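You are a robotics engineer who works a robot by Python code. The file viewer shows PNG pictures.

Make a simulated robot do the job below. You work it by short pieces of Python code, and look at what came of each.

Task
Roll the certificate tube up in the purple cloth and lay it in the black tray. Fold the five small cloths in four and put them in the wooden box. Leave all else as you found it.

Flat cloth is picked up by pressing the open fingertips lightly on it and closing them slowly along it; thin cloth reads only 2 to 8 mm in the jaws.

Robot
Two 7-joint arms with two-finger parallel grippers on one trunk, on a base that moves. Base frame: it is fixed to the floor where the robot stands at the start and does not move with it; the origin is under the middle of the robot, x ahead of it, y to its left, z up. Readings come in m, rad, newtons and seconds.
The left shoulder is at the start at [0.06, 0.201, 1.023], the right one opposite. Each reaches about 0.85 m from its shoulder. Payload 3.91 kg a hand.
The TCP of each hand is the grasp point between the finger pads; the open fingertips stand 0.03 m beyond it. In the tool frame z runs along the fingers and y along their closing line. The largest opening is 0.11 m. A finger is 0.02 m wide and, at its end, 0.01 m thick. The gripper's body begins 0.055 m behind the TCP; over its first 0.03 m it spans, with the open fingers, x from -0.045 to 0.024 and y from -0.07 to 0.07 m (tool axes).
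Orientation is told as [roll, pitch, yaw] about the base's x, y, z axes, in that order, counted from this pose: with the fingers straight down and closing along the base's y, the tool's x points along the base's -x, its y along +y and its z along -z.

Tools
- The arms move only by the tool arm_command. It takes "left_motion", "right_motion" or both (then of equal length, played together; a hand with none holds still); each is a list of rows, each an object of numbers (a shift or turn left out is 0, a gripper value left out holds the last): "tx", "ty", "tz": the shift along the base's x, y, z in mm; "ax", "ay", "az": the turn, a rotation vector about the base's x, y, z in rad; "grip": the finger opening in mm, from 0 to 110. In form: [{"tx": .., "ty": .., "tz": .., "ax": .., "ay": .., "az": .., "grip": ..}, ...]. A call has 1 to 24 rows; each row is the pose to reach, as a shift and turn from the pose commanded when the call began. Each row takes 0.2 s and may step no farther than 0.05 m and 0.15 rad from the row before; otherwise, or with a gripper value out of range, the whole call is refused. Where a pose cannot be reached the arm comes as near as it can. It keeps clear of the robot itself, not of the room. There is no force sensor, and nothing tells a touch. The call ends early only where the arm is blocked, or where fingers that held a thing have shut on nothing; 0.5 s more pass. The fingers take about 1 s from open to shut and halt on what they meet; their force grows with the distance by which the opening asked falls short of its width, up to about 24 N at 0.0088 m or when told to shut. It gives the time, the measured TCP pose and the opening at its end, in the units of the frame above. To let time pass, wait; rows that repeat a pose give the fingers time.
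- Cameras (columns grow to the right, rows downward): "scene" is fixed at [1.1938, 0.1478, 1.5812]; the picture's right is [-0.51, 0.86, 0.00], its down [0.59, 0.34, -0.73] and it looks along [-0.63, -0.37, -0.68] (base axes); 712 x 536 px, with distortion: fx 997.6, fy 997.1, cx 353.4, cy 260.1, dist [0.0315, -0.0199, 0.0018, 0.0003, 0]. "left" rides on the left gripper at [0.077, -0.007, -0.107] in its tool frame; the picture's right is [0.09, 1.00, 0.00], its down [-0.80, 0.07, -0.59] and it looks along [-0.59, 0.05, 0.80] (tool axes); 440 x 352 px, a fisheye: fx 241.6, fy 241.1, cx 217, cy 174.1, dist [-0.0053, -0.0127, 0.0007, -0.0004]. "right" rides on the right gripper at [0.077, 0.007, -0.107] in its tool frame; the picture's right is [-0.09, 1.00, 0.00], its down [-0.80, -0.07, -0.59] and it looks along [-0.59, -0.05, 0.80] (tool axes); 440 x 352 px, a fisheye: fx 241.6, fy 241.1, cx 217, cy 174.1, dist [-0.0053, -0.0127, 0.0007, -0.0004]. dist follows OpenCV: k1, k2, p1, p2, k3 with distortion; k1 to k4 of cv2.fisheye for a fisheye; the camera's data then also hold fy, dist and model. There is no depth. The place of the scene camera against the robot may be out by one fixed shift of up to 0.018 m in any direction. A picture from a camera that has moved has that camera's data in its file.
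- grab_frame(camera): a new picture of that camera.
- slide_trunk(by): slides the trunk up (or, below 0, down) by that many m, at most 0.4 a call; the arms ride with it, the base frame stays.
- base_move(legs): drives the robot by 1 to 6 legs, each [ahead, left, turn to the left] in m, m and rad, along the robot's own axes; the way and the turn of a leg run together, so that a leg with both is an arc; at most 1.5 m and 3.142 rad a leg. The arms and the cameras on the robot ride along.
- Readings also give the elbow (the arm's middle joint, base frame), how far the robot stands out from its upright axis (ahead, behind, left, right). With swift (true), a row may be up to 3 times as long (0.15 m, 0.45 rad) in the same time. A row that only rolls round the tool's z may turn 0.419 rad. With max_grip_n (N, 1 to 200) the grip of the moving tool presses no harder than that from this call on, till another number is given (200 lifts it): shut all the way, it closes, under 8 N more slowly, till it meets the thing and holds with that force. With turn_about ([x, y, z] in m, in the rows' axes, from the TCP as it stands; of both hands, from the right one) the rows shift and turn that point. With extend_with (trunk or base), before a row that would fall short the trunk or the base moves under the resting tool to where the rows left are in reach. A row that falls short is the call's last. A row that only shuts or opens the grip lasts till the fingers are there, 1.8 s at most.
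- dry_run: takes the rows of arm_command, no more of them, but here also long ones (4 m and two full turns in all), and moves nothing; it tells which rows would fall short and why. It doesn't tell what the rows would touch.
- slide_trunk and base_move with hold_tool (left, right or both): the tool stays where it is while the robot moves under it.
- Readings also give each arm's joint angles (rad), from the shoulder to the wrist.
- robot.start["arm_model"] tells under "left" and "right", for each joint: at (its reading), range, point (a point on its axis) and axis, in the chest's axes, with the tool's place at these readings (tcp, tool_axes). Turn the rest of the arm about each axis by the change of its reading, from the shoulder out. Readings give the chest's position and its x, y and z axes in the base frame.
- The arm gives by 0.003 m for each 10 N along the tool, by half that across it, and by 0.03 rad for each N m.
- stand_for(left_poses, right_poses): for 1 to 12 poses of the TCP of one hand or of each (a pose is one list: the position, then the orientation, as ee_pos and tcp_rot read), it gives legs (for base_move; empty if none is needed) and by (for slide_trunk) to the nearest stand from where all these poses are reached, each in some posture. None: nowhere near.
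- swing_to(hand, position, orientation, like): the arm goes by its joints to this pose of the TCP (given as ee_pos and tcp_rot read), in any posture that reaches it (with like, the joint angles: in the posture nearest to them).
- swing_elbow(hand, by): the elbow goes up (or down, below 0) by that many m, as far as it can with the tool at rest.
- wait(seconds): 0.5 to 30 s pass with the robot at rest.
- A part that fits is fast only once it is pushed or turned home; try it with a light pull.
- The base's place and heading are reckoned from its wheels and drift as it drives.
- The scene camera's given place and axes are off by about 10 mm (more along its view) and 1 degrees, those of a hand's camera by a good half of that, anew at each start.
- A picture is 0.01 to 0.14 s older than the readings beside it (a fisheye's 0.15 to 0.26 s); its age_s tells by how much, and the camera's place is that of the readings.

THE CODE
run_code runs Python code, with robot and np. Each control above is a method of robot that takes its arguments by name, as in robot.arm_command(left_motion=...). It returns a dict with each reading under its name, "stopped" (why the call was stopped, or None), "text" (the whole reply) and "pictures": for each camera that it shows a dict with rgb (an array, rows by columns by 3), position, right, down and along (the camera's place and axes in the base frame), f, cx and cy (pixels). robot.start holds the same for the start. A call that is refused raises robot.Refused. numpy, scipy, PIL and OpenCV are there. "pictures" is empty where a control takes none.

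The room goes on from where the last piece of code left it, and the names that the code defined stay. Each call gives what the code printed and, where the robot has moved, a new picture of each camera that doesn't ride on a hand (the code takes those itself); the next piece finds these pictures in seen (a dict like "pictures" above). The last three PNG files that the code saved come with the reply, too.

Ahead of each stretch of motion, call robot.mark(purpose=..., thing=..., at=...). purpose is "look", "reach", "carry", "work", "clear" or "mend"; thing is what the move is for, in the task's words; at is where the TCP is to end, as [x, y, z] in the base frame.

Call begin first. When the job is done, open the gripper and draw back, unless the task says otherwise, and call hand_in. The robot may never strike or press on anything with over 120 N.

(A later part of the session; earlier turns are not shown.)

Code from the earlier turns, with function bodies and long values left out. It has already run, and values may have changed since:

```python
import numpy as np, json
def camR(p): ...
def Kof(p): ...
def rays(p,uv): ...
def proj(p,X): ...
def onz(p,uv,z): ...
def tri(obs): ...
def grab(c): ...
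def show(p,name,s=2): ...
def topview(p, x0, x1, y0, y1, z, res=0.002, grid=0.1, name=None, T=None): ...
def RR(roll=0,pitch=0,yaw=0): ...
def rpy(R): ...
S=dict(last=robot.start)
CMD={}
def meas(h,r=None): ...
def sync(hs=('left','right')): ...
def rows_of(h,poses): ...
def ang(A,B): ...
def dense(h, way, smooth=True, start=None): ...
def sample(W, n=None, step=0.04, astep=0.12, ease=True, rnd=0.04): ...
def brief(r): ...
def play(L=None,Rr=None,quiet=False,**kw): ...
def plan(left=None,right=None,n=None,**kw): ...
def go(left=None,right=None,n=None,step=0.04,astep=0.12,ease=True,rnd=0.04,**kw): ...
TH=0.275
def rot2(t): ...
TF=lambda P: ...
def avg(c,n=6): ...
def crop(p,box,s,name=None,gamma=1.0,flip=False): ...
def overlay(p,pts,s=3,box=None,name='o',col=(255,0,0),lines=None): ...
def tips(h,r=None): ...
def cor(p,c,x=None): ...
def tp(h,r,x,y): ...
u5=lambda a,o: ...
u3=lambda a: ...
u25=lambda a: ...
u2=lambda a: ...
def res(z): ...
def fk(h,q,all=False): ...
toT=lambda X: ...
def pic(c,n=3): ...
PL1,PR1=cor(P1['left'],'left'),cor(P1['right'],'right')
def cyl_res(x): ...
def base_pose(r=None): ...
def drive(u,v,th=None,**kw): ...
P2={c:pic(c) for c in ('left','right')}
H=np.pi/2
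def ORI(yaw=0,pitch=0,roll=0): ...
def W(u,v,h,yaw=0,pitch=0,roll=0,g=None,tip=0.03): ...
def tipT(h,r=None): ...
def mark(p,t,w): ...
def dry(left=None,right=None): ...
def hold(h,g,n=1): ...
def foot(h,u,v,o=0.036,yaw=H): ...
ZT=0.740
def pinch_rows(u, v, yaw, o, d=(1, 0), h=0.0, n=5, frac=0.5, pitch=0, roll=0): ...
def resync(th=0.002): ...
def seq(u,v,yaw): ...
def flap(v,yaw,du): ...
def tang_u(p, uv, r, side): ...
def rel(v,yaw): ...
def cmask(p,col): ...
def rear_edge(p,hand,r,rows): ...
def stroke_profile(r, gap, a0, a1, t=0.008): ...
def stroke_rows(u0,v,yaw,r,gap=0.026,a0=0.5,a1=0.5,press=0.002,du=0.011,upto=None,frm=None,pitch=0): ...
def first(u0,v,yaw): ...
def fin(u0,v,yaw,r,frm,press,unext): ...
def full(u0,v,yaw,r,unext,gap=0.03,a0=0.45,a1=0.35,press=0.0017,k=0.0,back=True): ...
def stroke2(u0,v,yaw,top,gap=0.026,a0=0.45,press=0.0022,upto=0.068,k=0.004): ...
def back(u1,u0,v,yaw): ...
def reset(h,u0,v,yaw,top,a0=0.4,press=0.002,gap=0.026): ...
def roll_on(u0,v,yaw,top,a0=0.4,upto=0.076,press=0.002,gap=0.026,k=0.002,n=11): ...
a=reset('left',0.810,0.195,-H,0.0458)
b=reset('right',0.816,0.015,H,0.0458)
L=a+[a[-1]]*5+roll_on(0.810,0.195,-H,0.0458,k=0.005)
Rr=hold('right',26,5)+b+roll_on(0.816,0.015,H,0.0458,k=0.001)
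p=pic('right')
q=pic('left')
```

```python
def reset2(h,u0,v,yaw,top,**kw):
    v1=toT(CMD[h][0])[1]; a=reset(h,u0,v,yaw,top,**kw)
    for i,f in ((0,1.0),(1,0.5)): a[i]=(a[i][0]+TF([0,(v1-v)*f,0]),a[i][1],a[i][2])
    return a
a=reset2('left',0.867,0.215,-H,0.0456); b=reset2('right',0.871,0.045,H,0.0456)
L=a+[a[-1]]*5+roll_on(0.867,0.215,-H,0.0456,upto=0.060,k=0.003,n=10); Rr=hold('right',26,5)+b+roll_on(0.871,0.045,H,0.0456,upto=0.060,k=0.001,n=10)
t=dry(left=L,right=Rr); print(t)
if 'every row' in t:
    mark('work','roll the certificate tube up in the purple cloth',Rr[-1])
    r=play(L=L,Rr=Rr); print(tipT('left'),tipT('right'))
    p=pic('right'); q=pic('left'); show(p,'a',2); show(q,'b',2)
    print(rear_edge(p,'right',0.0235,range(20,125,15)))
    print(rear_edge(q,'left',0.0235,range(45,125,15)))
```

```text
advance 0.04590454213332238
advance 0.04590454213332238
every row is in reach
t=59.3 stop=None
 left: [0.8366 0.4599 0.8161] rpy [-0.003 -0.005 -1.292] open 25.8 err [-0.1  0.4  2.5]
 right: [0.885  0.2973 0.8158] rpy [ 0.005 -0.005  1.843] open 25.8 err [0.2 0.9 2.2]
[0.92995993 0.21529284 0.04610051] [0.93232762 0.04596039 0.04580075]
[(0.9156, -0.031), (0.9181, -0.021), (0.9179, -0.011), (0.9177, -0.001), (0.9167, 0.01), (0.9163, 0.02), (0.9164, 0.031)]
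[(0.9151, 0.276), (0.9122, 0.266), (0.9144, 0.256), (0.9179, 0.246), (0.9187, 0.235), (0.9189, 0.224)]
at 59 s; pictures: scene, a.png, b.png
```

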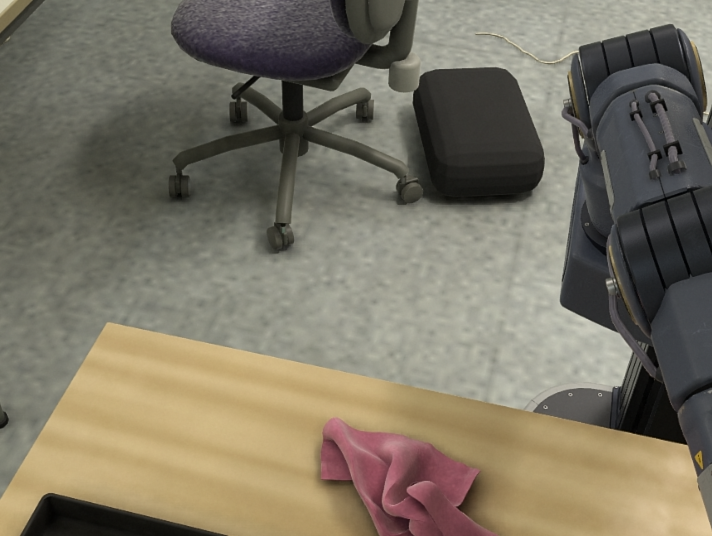

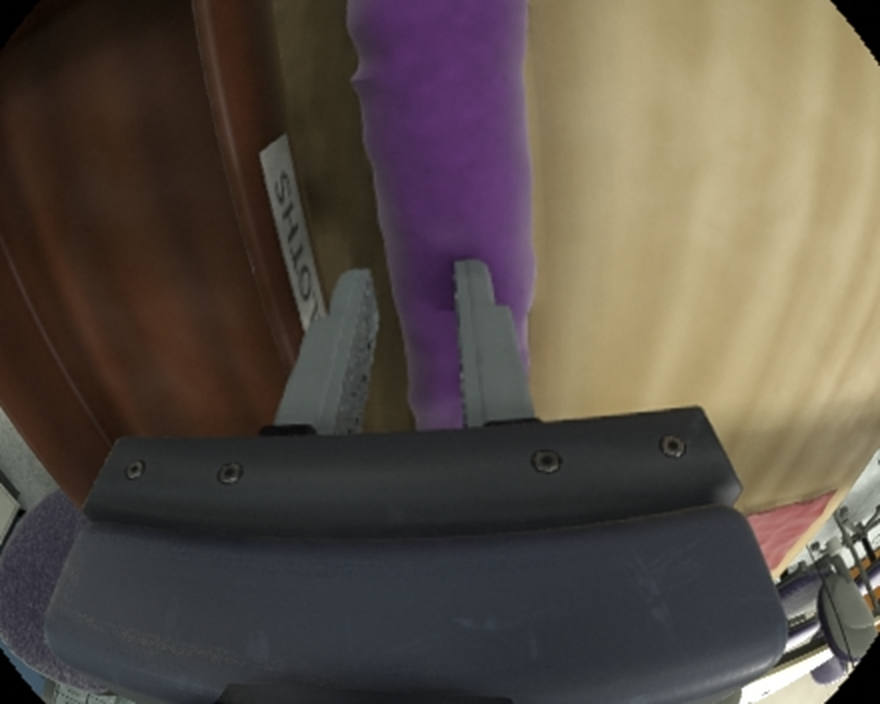

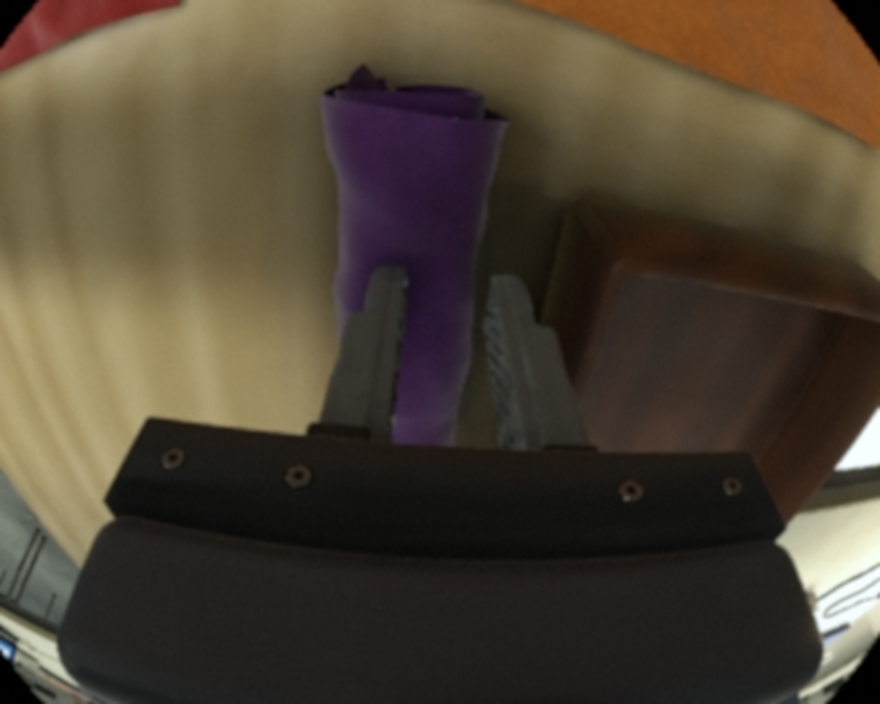

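```python
def uvh(p,uv,h=0): return np.round(toT(onz(p,uv,ZT+h))[:,:2],4)
print('box base left cam',uvh(q,[u2((572,203)),u2((552,290))]))
print('box base right cam',uvh(p,[u2((272,10)),u2((290,140)),u2((325,300))]))
for hh in (0.05,0.06,0.07): print(hh,'rim corner L',uvh(q,[u2((618,262))],hh),'rim R',uvh(p,[u2((205,10)),u2((243,190))],hh))
show(P2['right'],'a',3)
topview(P2['right'],0.7,1.25,-0.65,0.32,ZT+0.06,res=0.0008,grid=0.05,name='b',T=TF)
topview(P2['right'],0.7,1.25,-0.65,0.32,ZT+0.025,res=0.0008,grid=0.05,name='c',T=TF)
```

```text
box base left cam [[0.9784 0.2374]
 [0.9783 0.1971]]
box base right cam [[ 0.9753 -0.0541]
 [ 0.977  -0.0011]
 [ 0.9772  0.0724]]
0.05 rim corner L [[0.9816 0.2359]] rim R [[ 0.9791 -0.0538]
 [ 0.9788  0.0028]]
0.06 rim corner L [[0.9769 0.2402]] rim R [[ 9.746e-01 -5.220e-02]
 [ 9.743e-01  2.000e-04]]
0.07 rim corner L [[0.9722 0.2445]] rim R [[ 0.97   -0.0506]
 [ 0.9697 -0.0024]]
at 59 s; pictures: a.png, b.png, c.png
```

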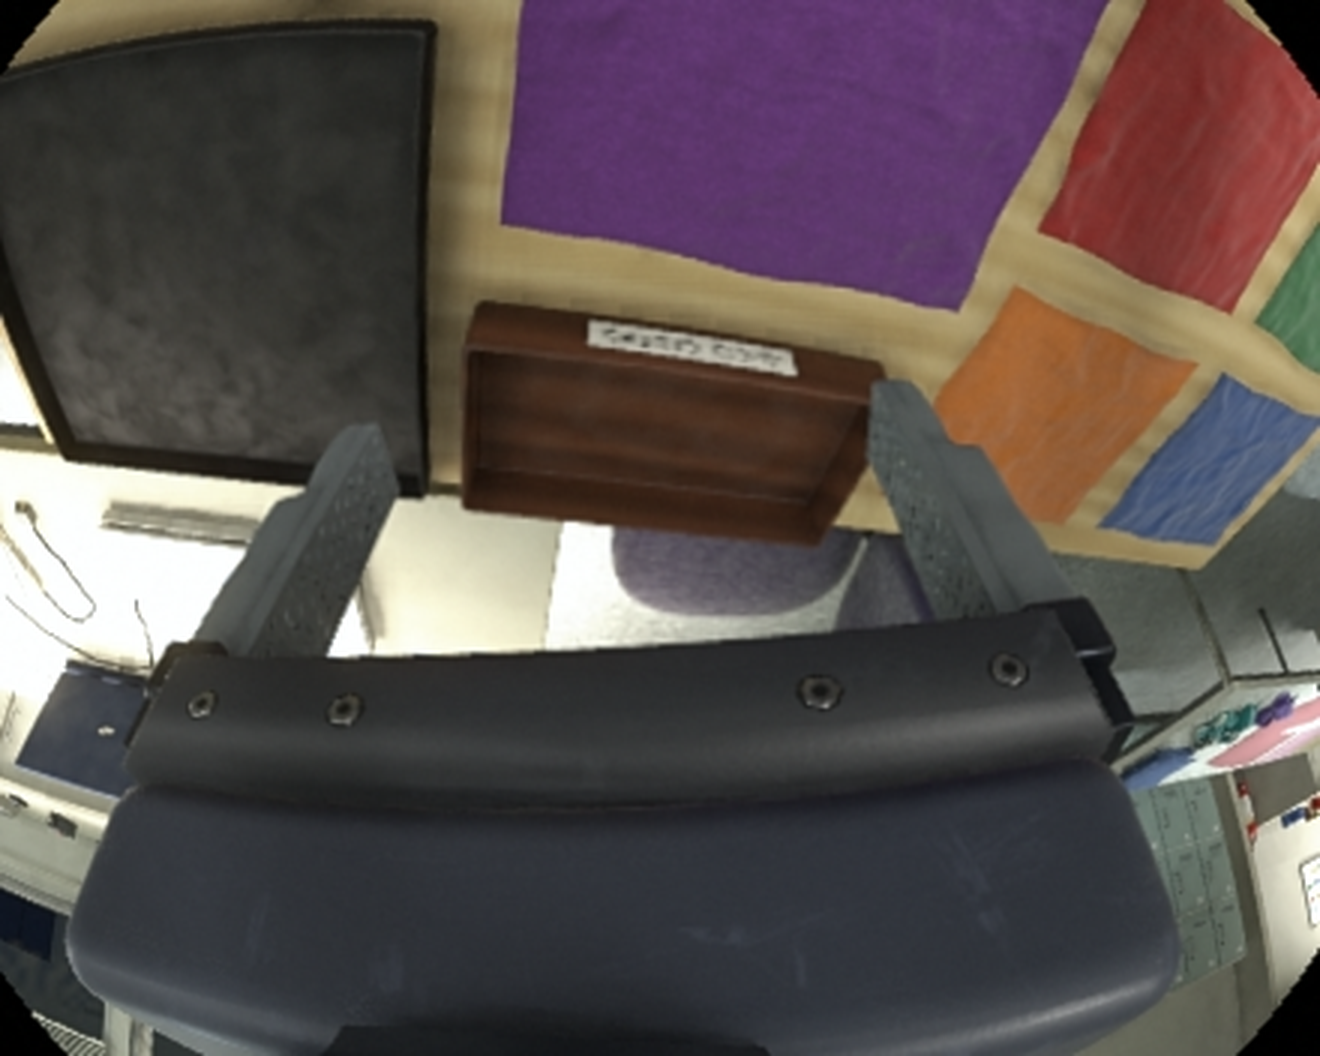

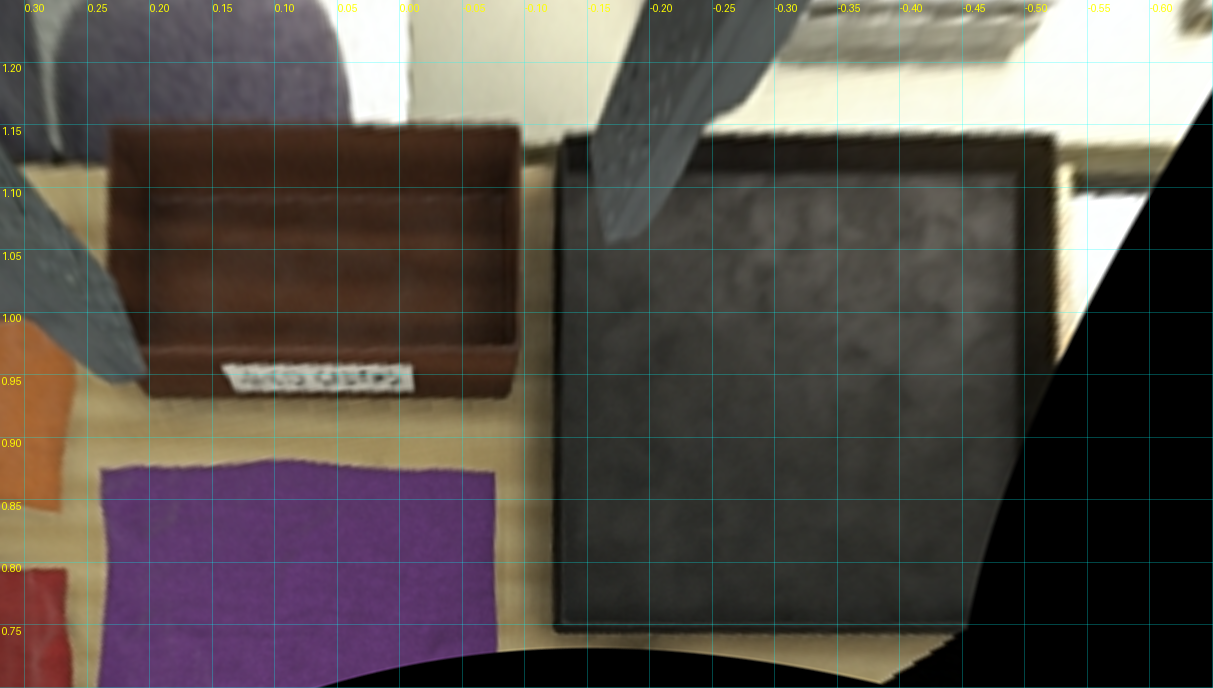

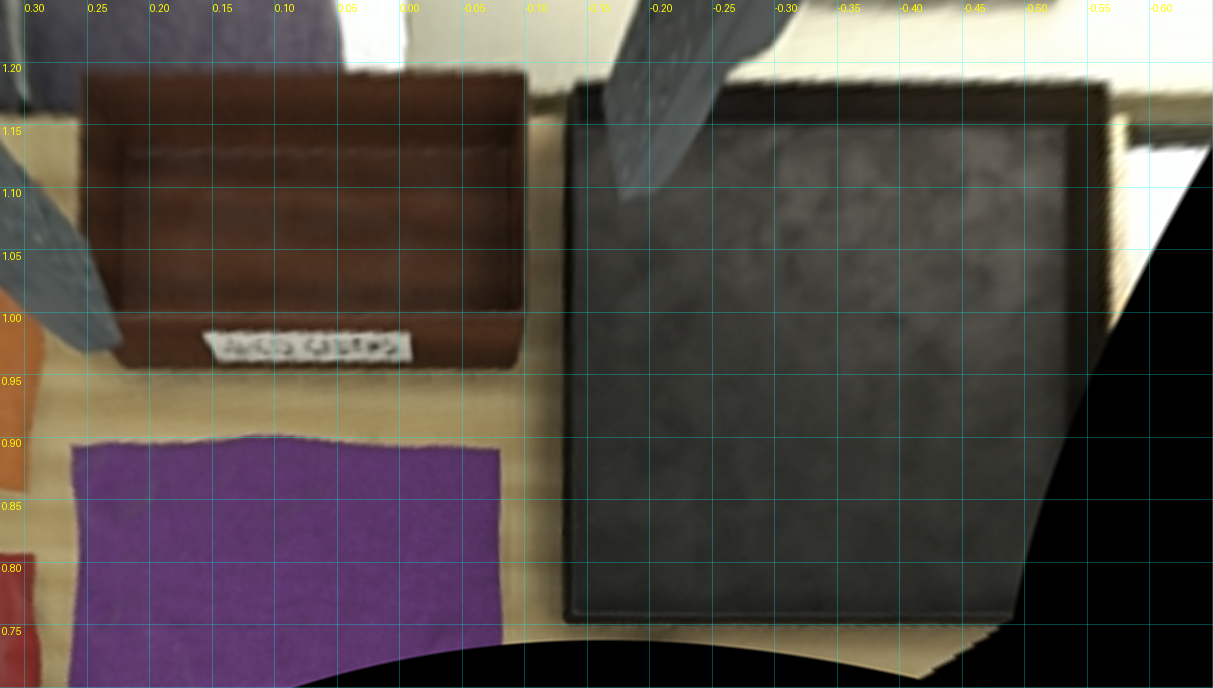

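```python
Rr=[W(0.930,0.048,0.056,H,-0.02,g=34),W(0.921,0.068,0.064,H,-0.06,g=60),W(0.917,0.085,0.062,H,-0.1,g=72),W(0.917,0.085,0.056,H,-0.1,g=72),W(0.917,0.085,0.04,H,-0.1,g=72),W(0.917,0.085,0.022,H,-0.1,g=72),W(0.918,0.085,0.009,H,-0.1,g=72)]
t=dry(right=Rr); print(t)
if 'every row' in t:
    mark('reach','the rolled-up tube',Rr[-1])
    r=play(Rr=Rr)
    p=pic('right'); show(p,'a',2)
    r=play(Rr=hold('right',0),max_grip_n=14)
    p=pic('right'); q=pic('left'); show(p,'b',2); show(q,'c',2)
```

```text
every row is in reach
t=61.1 stop=None
 left: [0.8367 0.46   0.8161] rpy [-0.002 -0.004 -1.291] open 25.8 err [0.  0.5 2.5]
 right: [0.8581 0.3302 0.7784] rpy [-0.098 -0.005  1.841] open 71.8 err [ 0.6 -0.1 -0.5]
t=62.9 stop=None
 left: [0.8367 0.46   0.8159] rpy [-0.002 -0.004 -1.291] open 25.8 err [0.  0.5 2.3]
 right: [0.8571 0.3308 0.7791] rpy [-0.1   -0.005  1.848] open 46.4 err [-0.4  0.5  0.2]
at 63 s; pictures: scene, a.png, b.png, c.png
```

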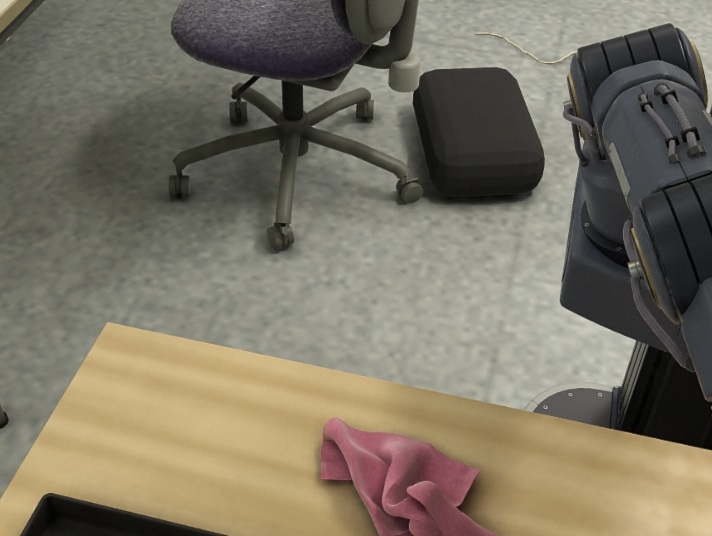

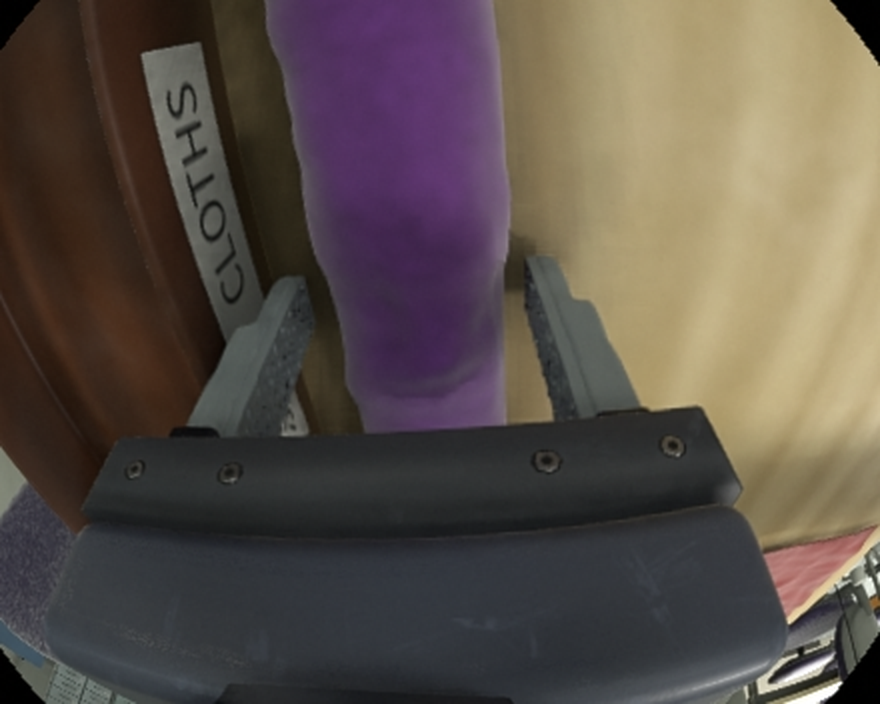

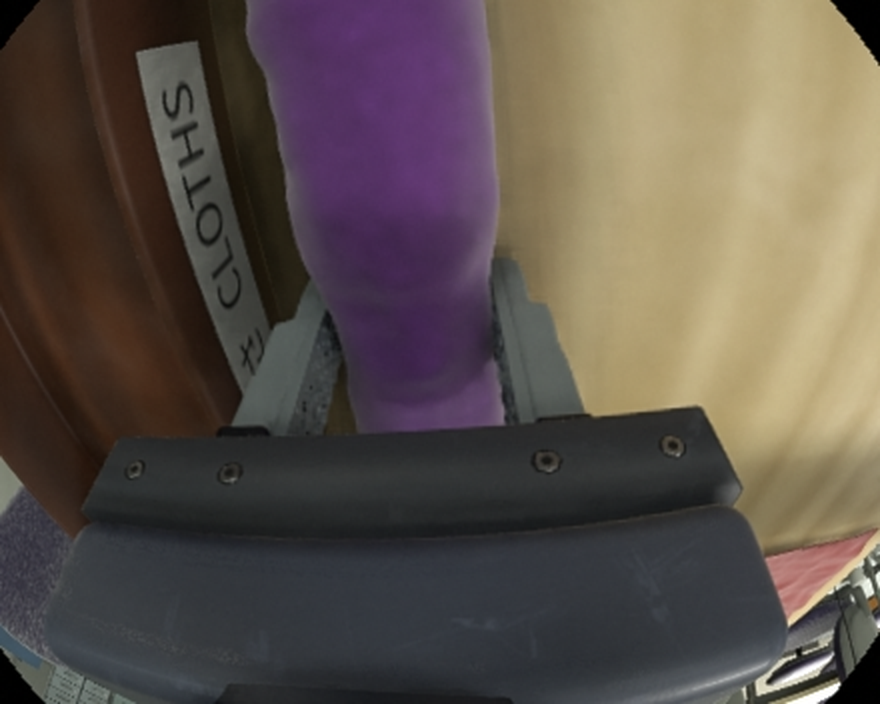

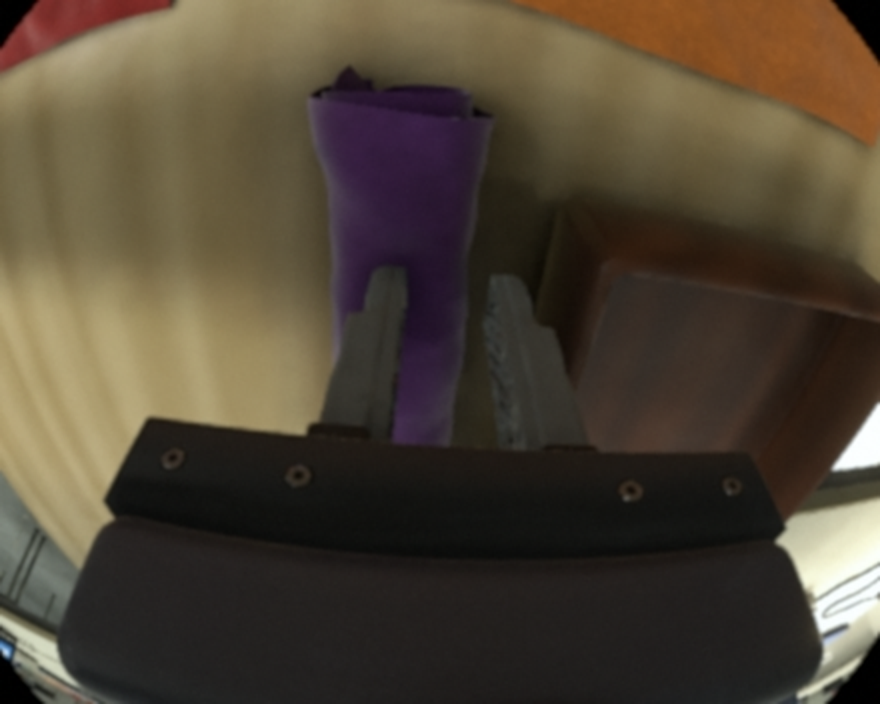

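```python
import time
def pic(c,n=2):
    if S.get('fresh')!=S['last']['clock']: time.sleep(0.35); S['fresh']=S['last']['clock']
    return cor(avg(c,n),c)
mark('clear','the rolled-up tube',W(0.9,0.24,0.10,-H))
L1=[W(0.930,0.215,0.06,-H,g=26),W(0.925,0.225,0.09,-H,g=28)]
r=play(L=L1,quiet=True)
wl=[W(0.87,0.26,0.17,-H,g=36),W(0.70,0.25,0.22,-H,g=36)]
wr=[W(0.912,0.085,0.06,H,-0.1),W(0.89,0.0,0.10,H,-0.08),W(0.845,-0.30,0.10,H,-0.05),W(0.84,-0.362,0.075,H,-0.05),W(0.838,-0.362,0.045,H,-0.05)]
t=dry(left=wl,right=wr); print(t)
mark('carry','the rolled-up tube into the black tray',W(0.835,-0.362,0.012,H))
r=go(left=wl,right=wr,step=0.035,rnd=0.03)
p=pic('right'); show(p,'a',2); show(pic('scene'),'b',1.5)
```

```text
every row is in reach
t=68.6 stop=None
 left: [0.6057 0.4303 0.9908] rpy [-0.002 -0.005 -1.291] open 36.9 err [-0.1 -0.4  0.8]
 right: [ 0.9033 -0.1201  0.8153] rpy [-0.051 -0.005  1.845] open 46.4 err [-0.1  1.1  0.3]
at 69 s; pictures: scene, a.png, b.png
```

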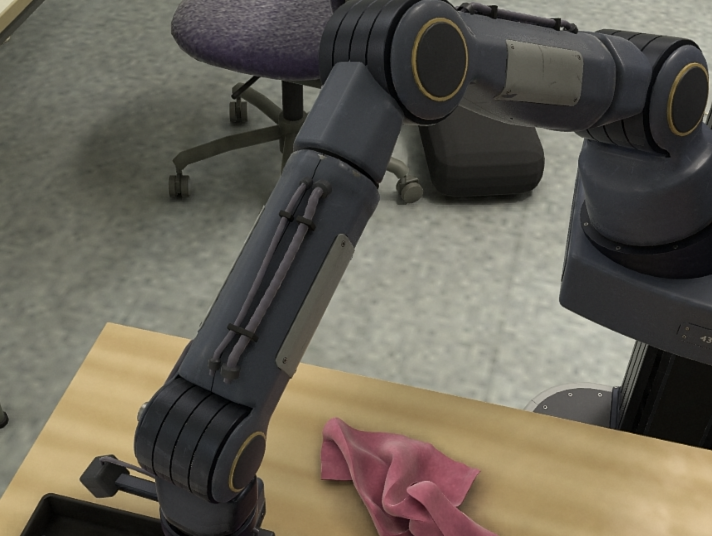

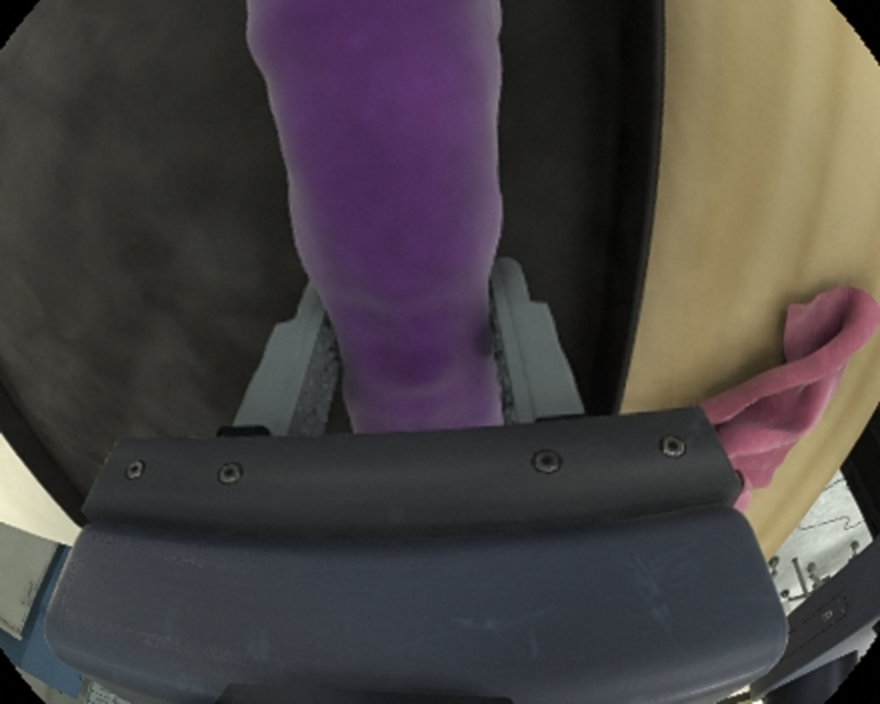

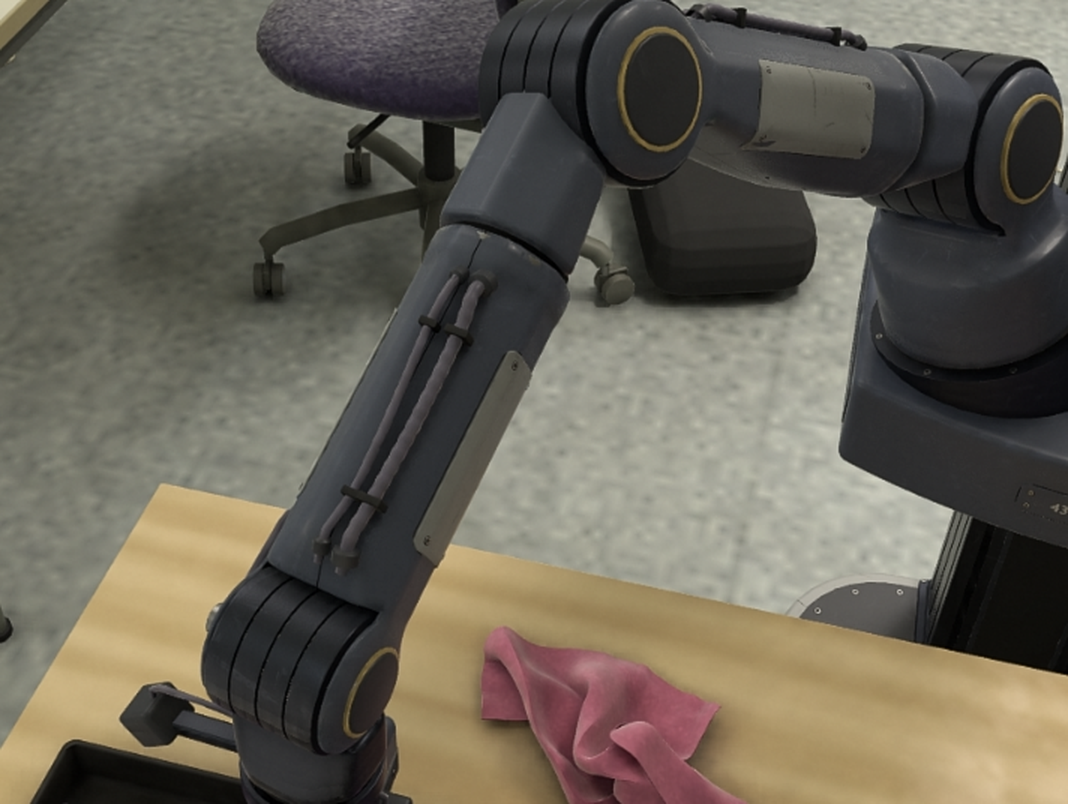

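```python
mark('carry','the rolled-up tube into the black tray',W(0.830,-0.362,0.012,H))
r=play(Rr=[W(0.837,-0.362,0.03,H,-0.06,g=0),W(0.834,-0.362,0.02,H,-0.08,g=0),W(0.831,-0.362,0.015,H,-0.1,g=0),W(0.830,-0.362,0.012,H,-0.1,g=0)])
print(tipT('right')); p=pic('right'); show(p,'a',2)
```

```text
t=69.9 stop=None
 left: [0.6056 0.4304 0.9907] rpy [-0.002 -0.005 -1.291] open 36.9 err [-0.2 -0.3  0.7]
 right: [ 0.8947 -0.1228  0.7837] rpy [-0.099 -0.007  1.843] open 46.4 err [0.5 1.  1.8]
[ 0.83070158 -0.36093818  0.01384763]
at 70 s; pictures: scene, a.png
```

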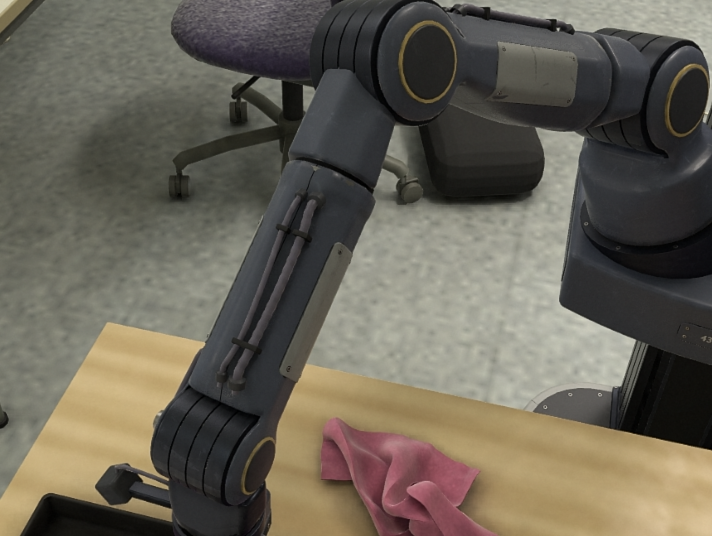

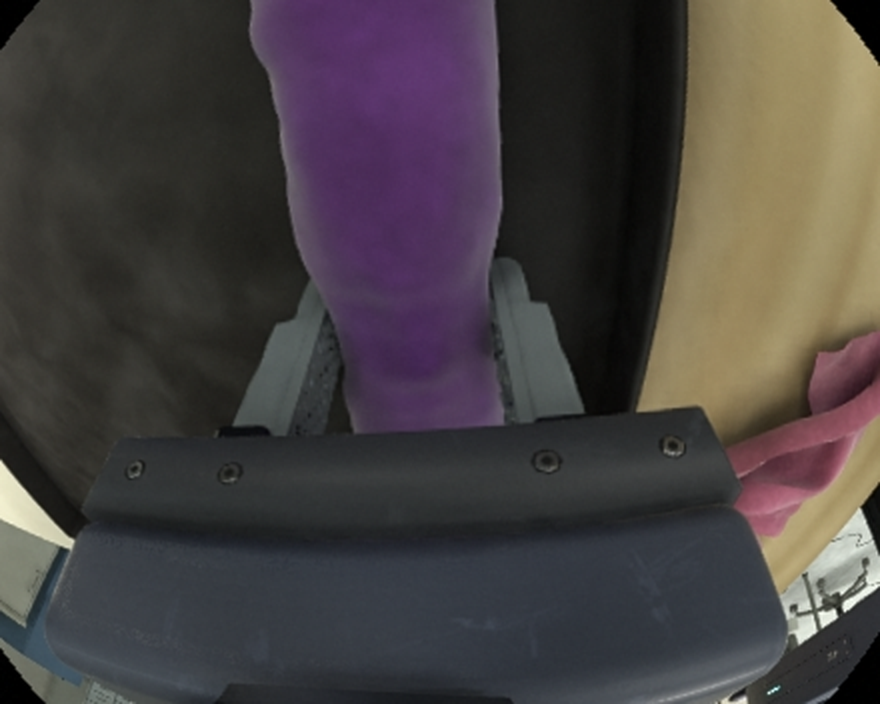

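```python
mark('clear','the rolled-up tube',W(0.83,-0.362,0.08,H))
r=play(Rr=[W(0.830,-0.362,0.0135,H,-0.1,g=54),W(0.830,-0.362,0.0135,H,-0.1,g=70)],max_grip_n=200,quiet=True)
r=go(right=[W(0.826,-0.362,0.08,H,-0.08,g=72),W(0.72,-0.36,0.17,H,0,g=72)],step=0.035,rnd=0.02)
p=pic('right'); show(p,'a',2.5); sc=pic('scene'); crop(sc,(280,380,540,536),5,'b')
topview(p,0.52,0.95,-0.6,-0.05,ZT+0.015,res=0.0005,grid=0.05,name='c',T=TF)
```

```text
t=72.8 stop=None
 left: [0.6059 0.4303 0.9907] rpy [-0.002 -0.005 -1.291] open 36.9 err [ 0.1 -0.4  0.7]
 right: [ 0.7905 -0.1498  0.9409] rpy [ 0.    -0.002  1.843] open 70.3 err [-0.2  1.2  0.9]
at 73 s; pictures: scene, a.png, b.png, c.png
```

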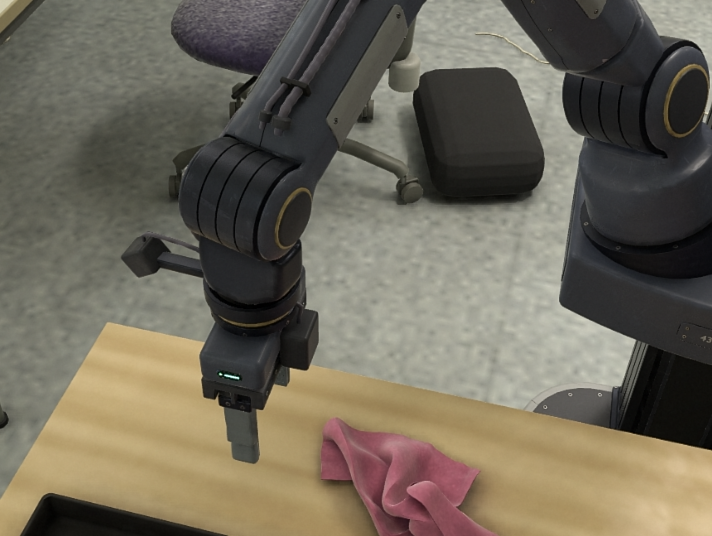

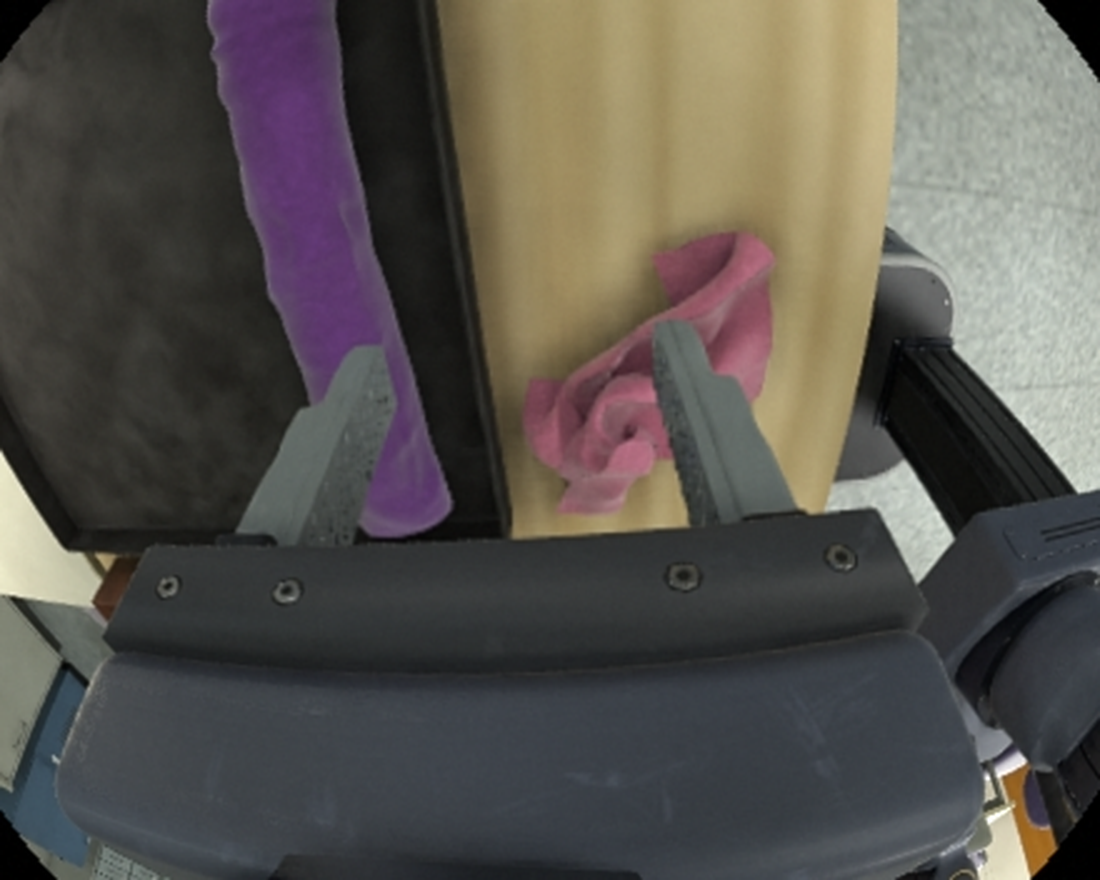

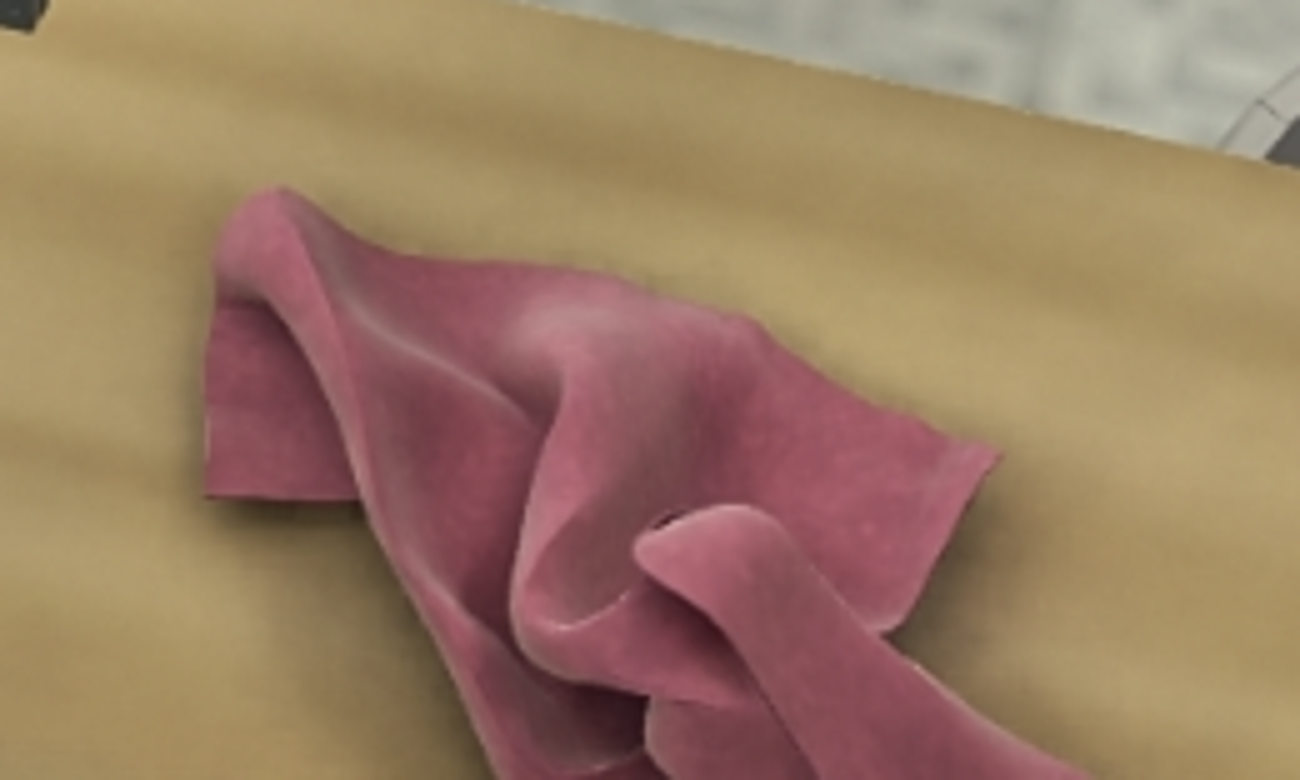

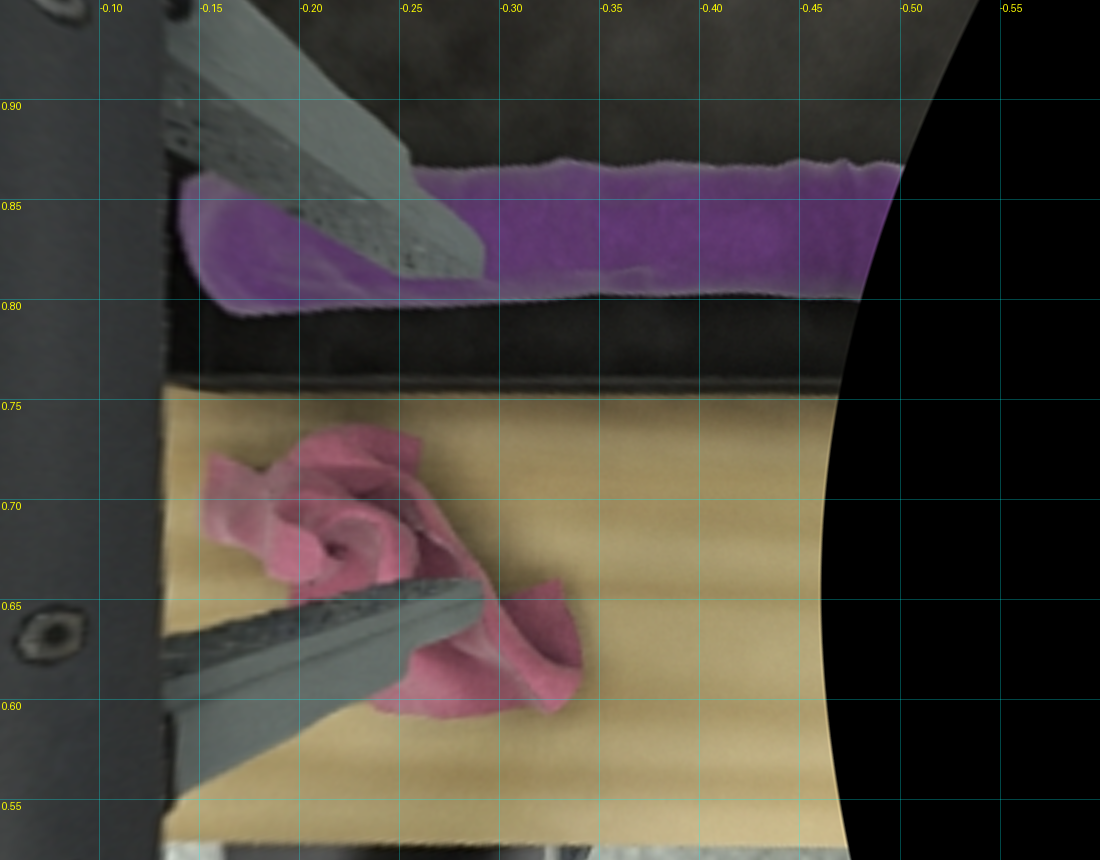

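```python
resync()
sc=pic('scene',6); c5=lambda a:(np.array(a)/5-.5+(280,380))
print('A',tri([(sc,c5((205,497))),(p,u25((653,258)))])[0]@rot2(TH)-[0,0,ZT])
print('peak',tri([(sc,c5((280,190))),(p,u25((772,256)))])[0]@rot2(TH)-[0,0,ZT])
print('B',tri([(sc,c5((1001,455))),(PR1,np.array((275/8+165-.5,462/8+60-.5)))])[0]@rot2(TH)-[0,0,ZT])
print('A0',tri([(sc,c5((205,497))),(PR1,np.array((790/8+165-.5,298/8+60-.5)))])[0]@rot2(TH)-[0,0,ZT])
topview(sc,0.56,0.74,-0.37,-0.12,ZT+0.003,res=0.00022,grid=0.02,name='a',T=TF)
topview(pic('right',6),0.56,0.76,-0.37,-0.12,ZT+0.003,res=0.00022,grid=0.02,name='b',T=TF)
topview(PR1,0.56,0.76,-0.37,-0.12,ZT+0.003,res=0.00022,grid=0.02,name='c',T=TF)
```

```text
A [ 0.6588199  -0.32487764  0.00635258]
peak [ 0.5955456  -0.32801572  0.02010439]
B [ 0.64480482 -0.23406912  0.06811447]
A0 [ 0.65115209 -0.2374254   0.03137527]
at 73 s; pictures: a.png, b.png, c.png
```

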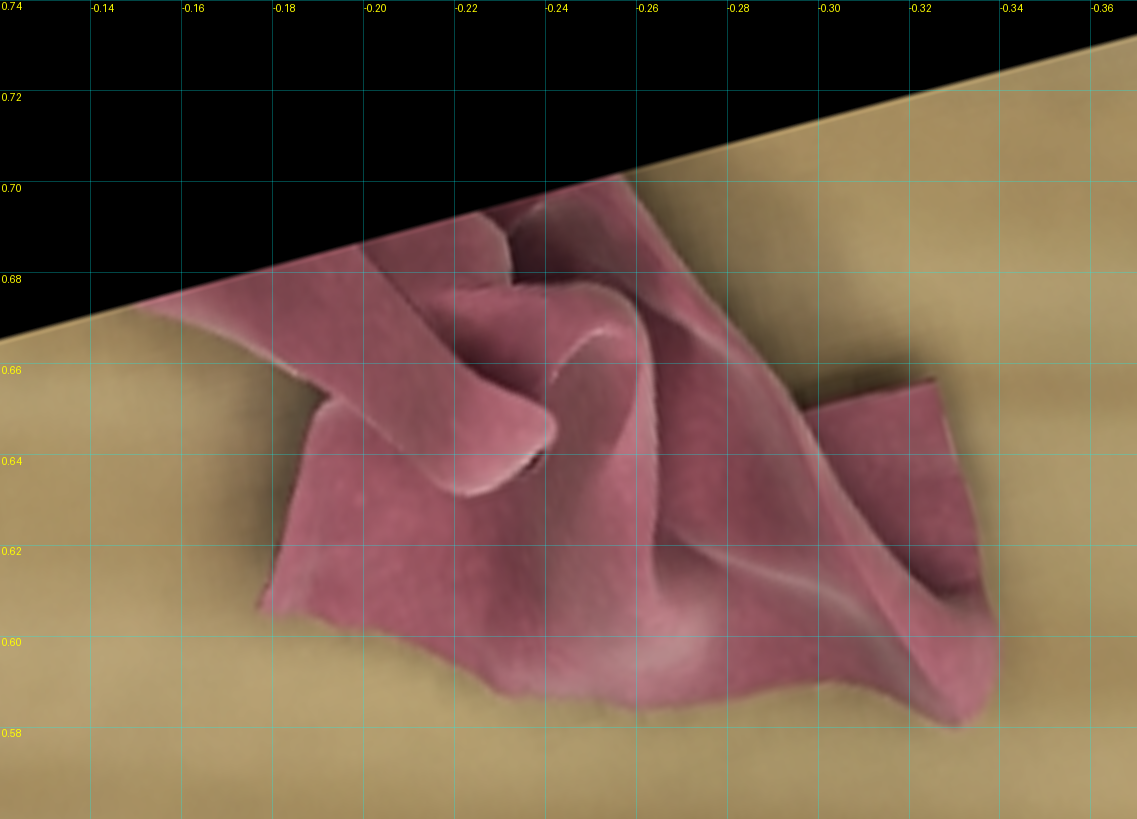

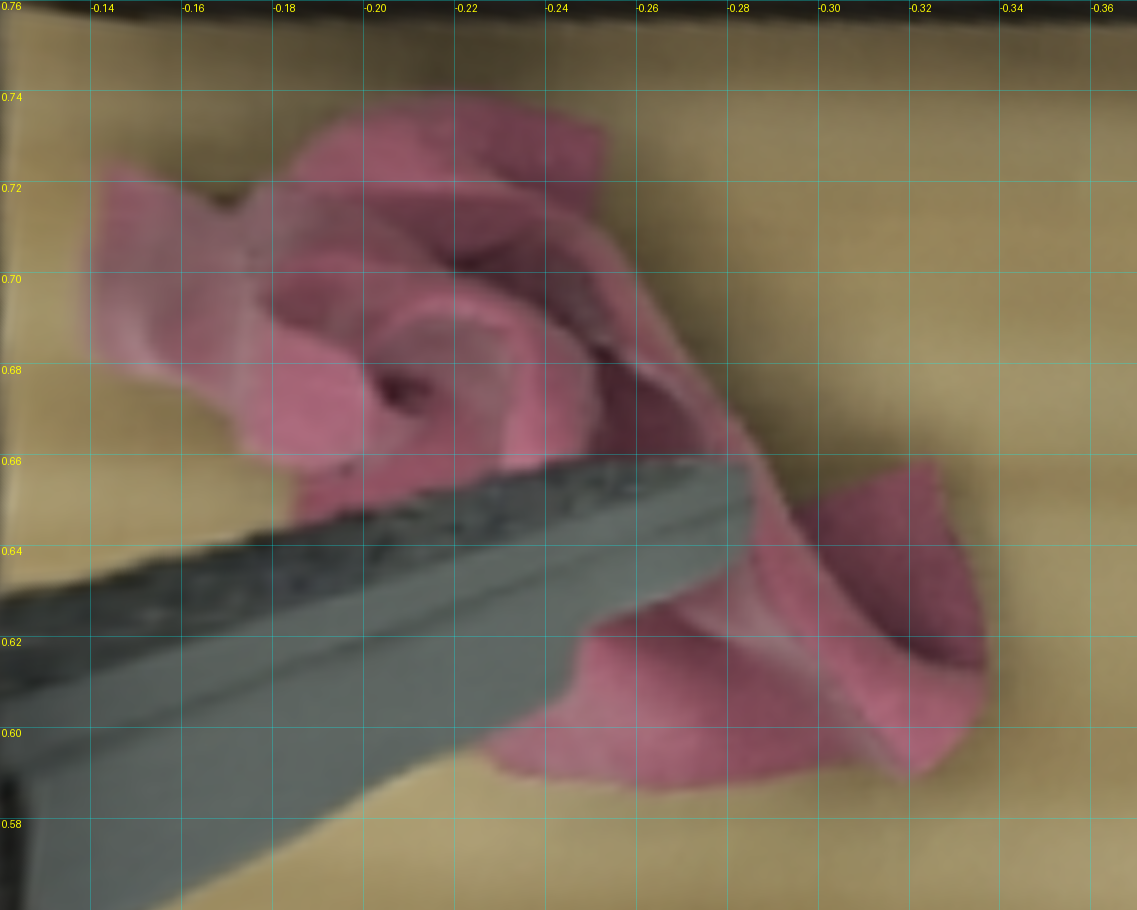

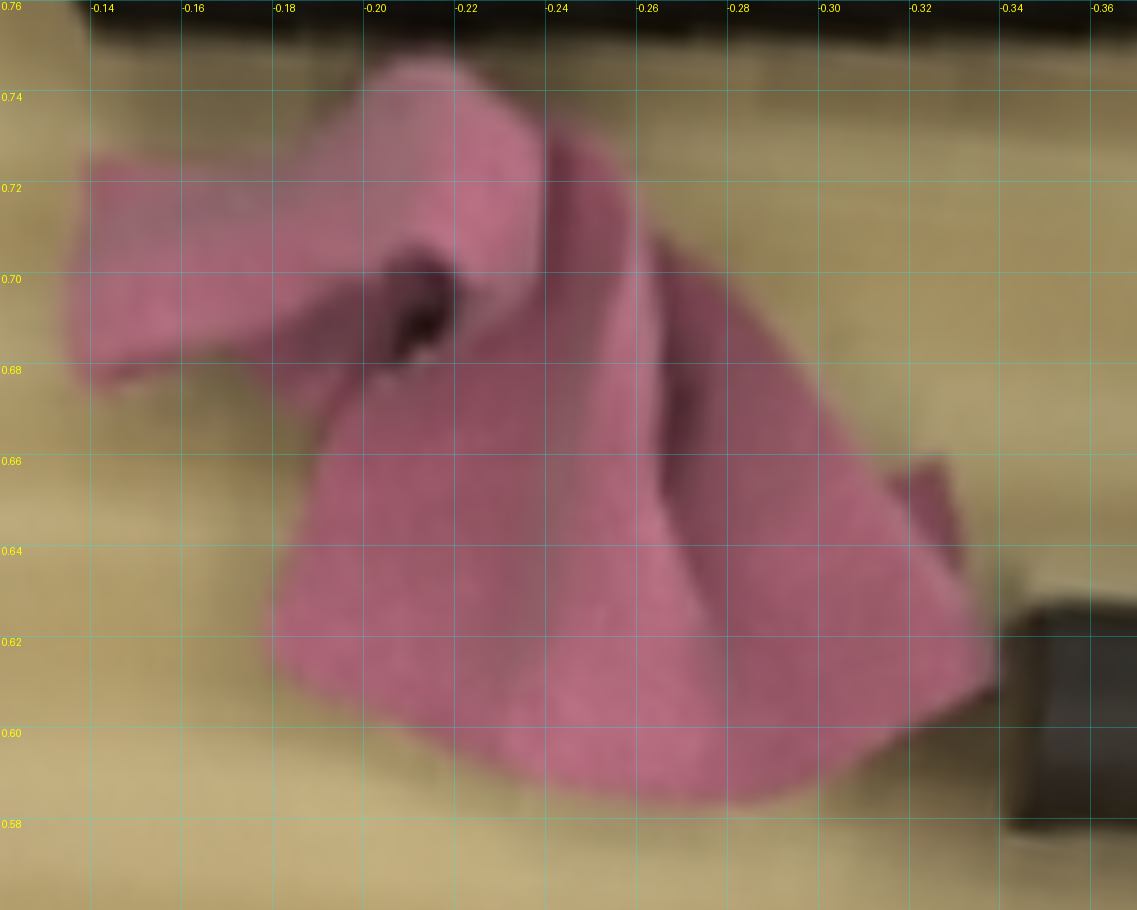

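```python
yb=-H-0.33
wl=[W(0.64,-0.12,0.11,yb,g=32),W(0.6215,-0.200,0.065,yb,g=32)]
t=dry(left=wl+[W(0.6215,-0.2,0.0,yb)]); print(t)
if 'every row' in t:
    mark('reach','corner of the pink cloth',W(0.6215,-0.2,0.0,yb))
    r=go(left=wl,step=0.045)
    q=pic('left'); overlay(q,None,2.5,None,'a',lines=foot('left',0.6215,-0.2,0.032,yb))
    p=pic('right'); show(p,'b',2)
```

```text
every row is in reach
t=75.7 stop=None
 left: [ 0.6518 -0.0243  0.835 ] rpy [-0.003 -0.005 -1.62 ] open 33.8 err [-0.7 -0.6  0. ]
 right: [ 0.7906 -0.15    0.9406] rpy [ 0.    -0.002  1.843] open 70.3 err [-0.1  1.   0.6]
at 76 s; pictures: scene, a.png, b.png
```

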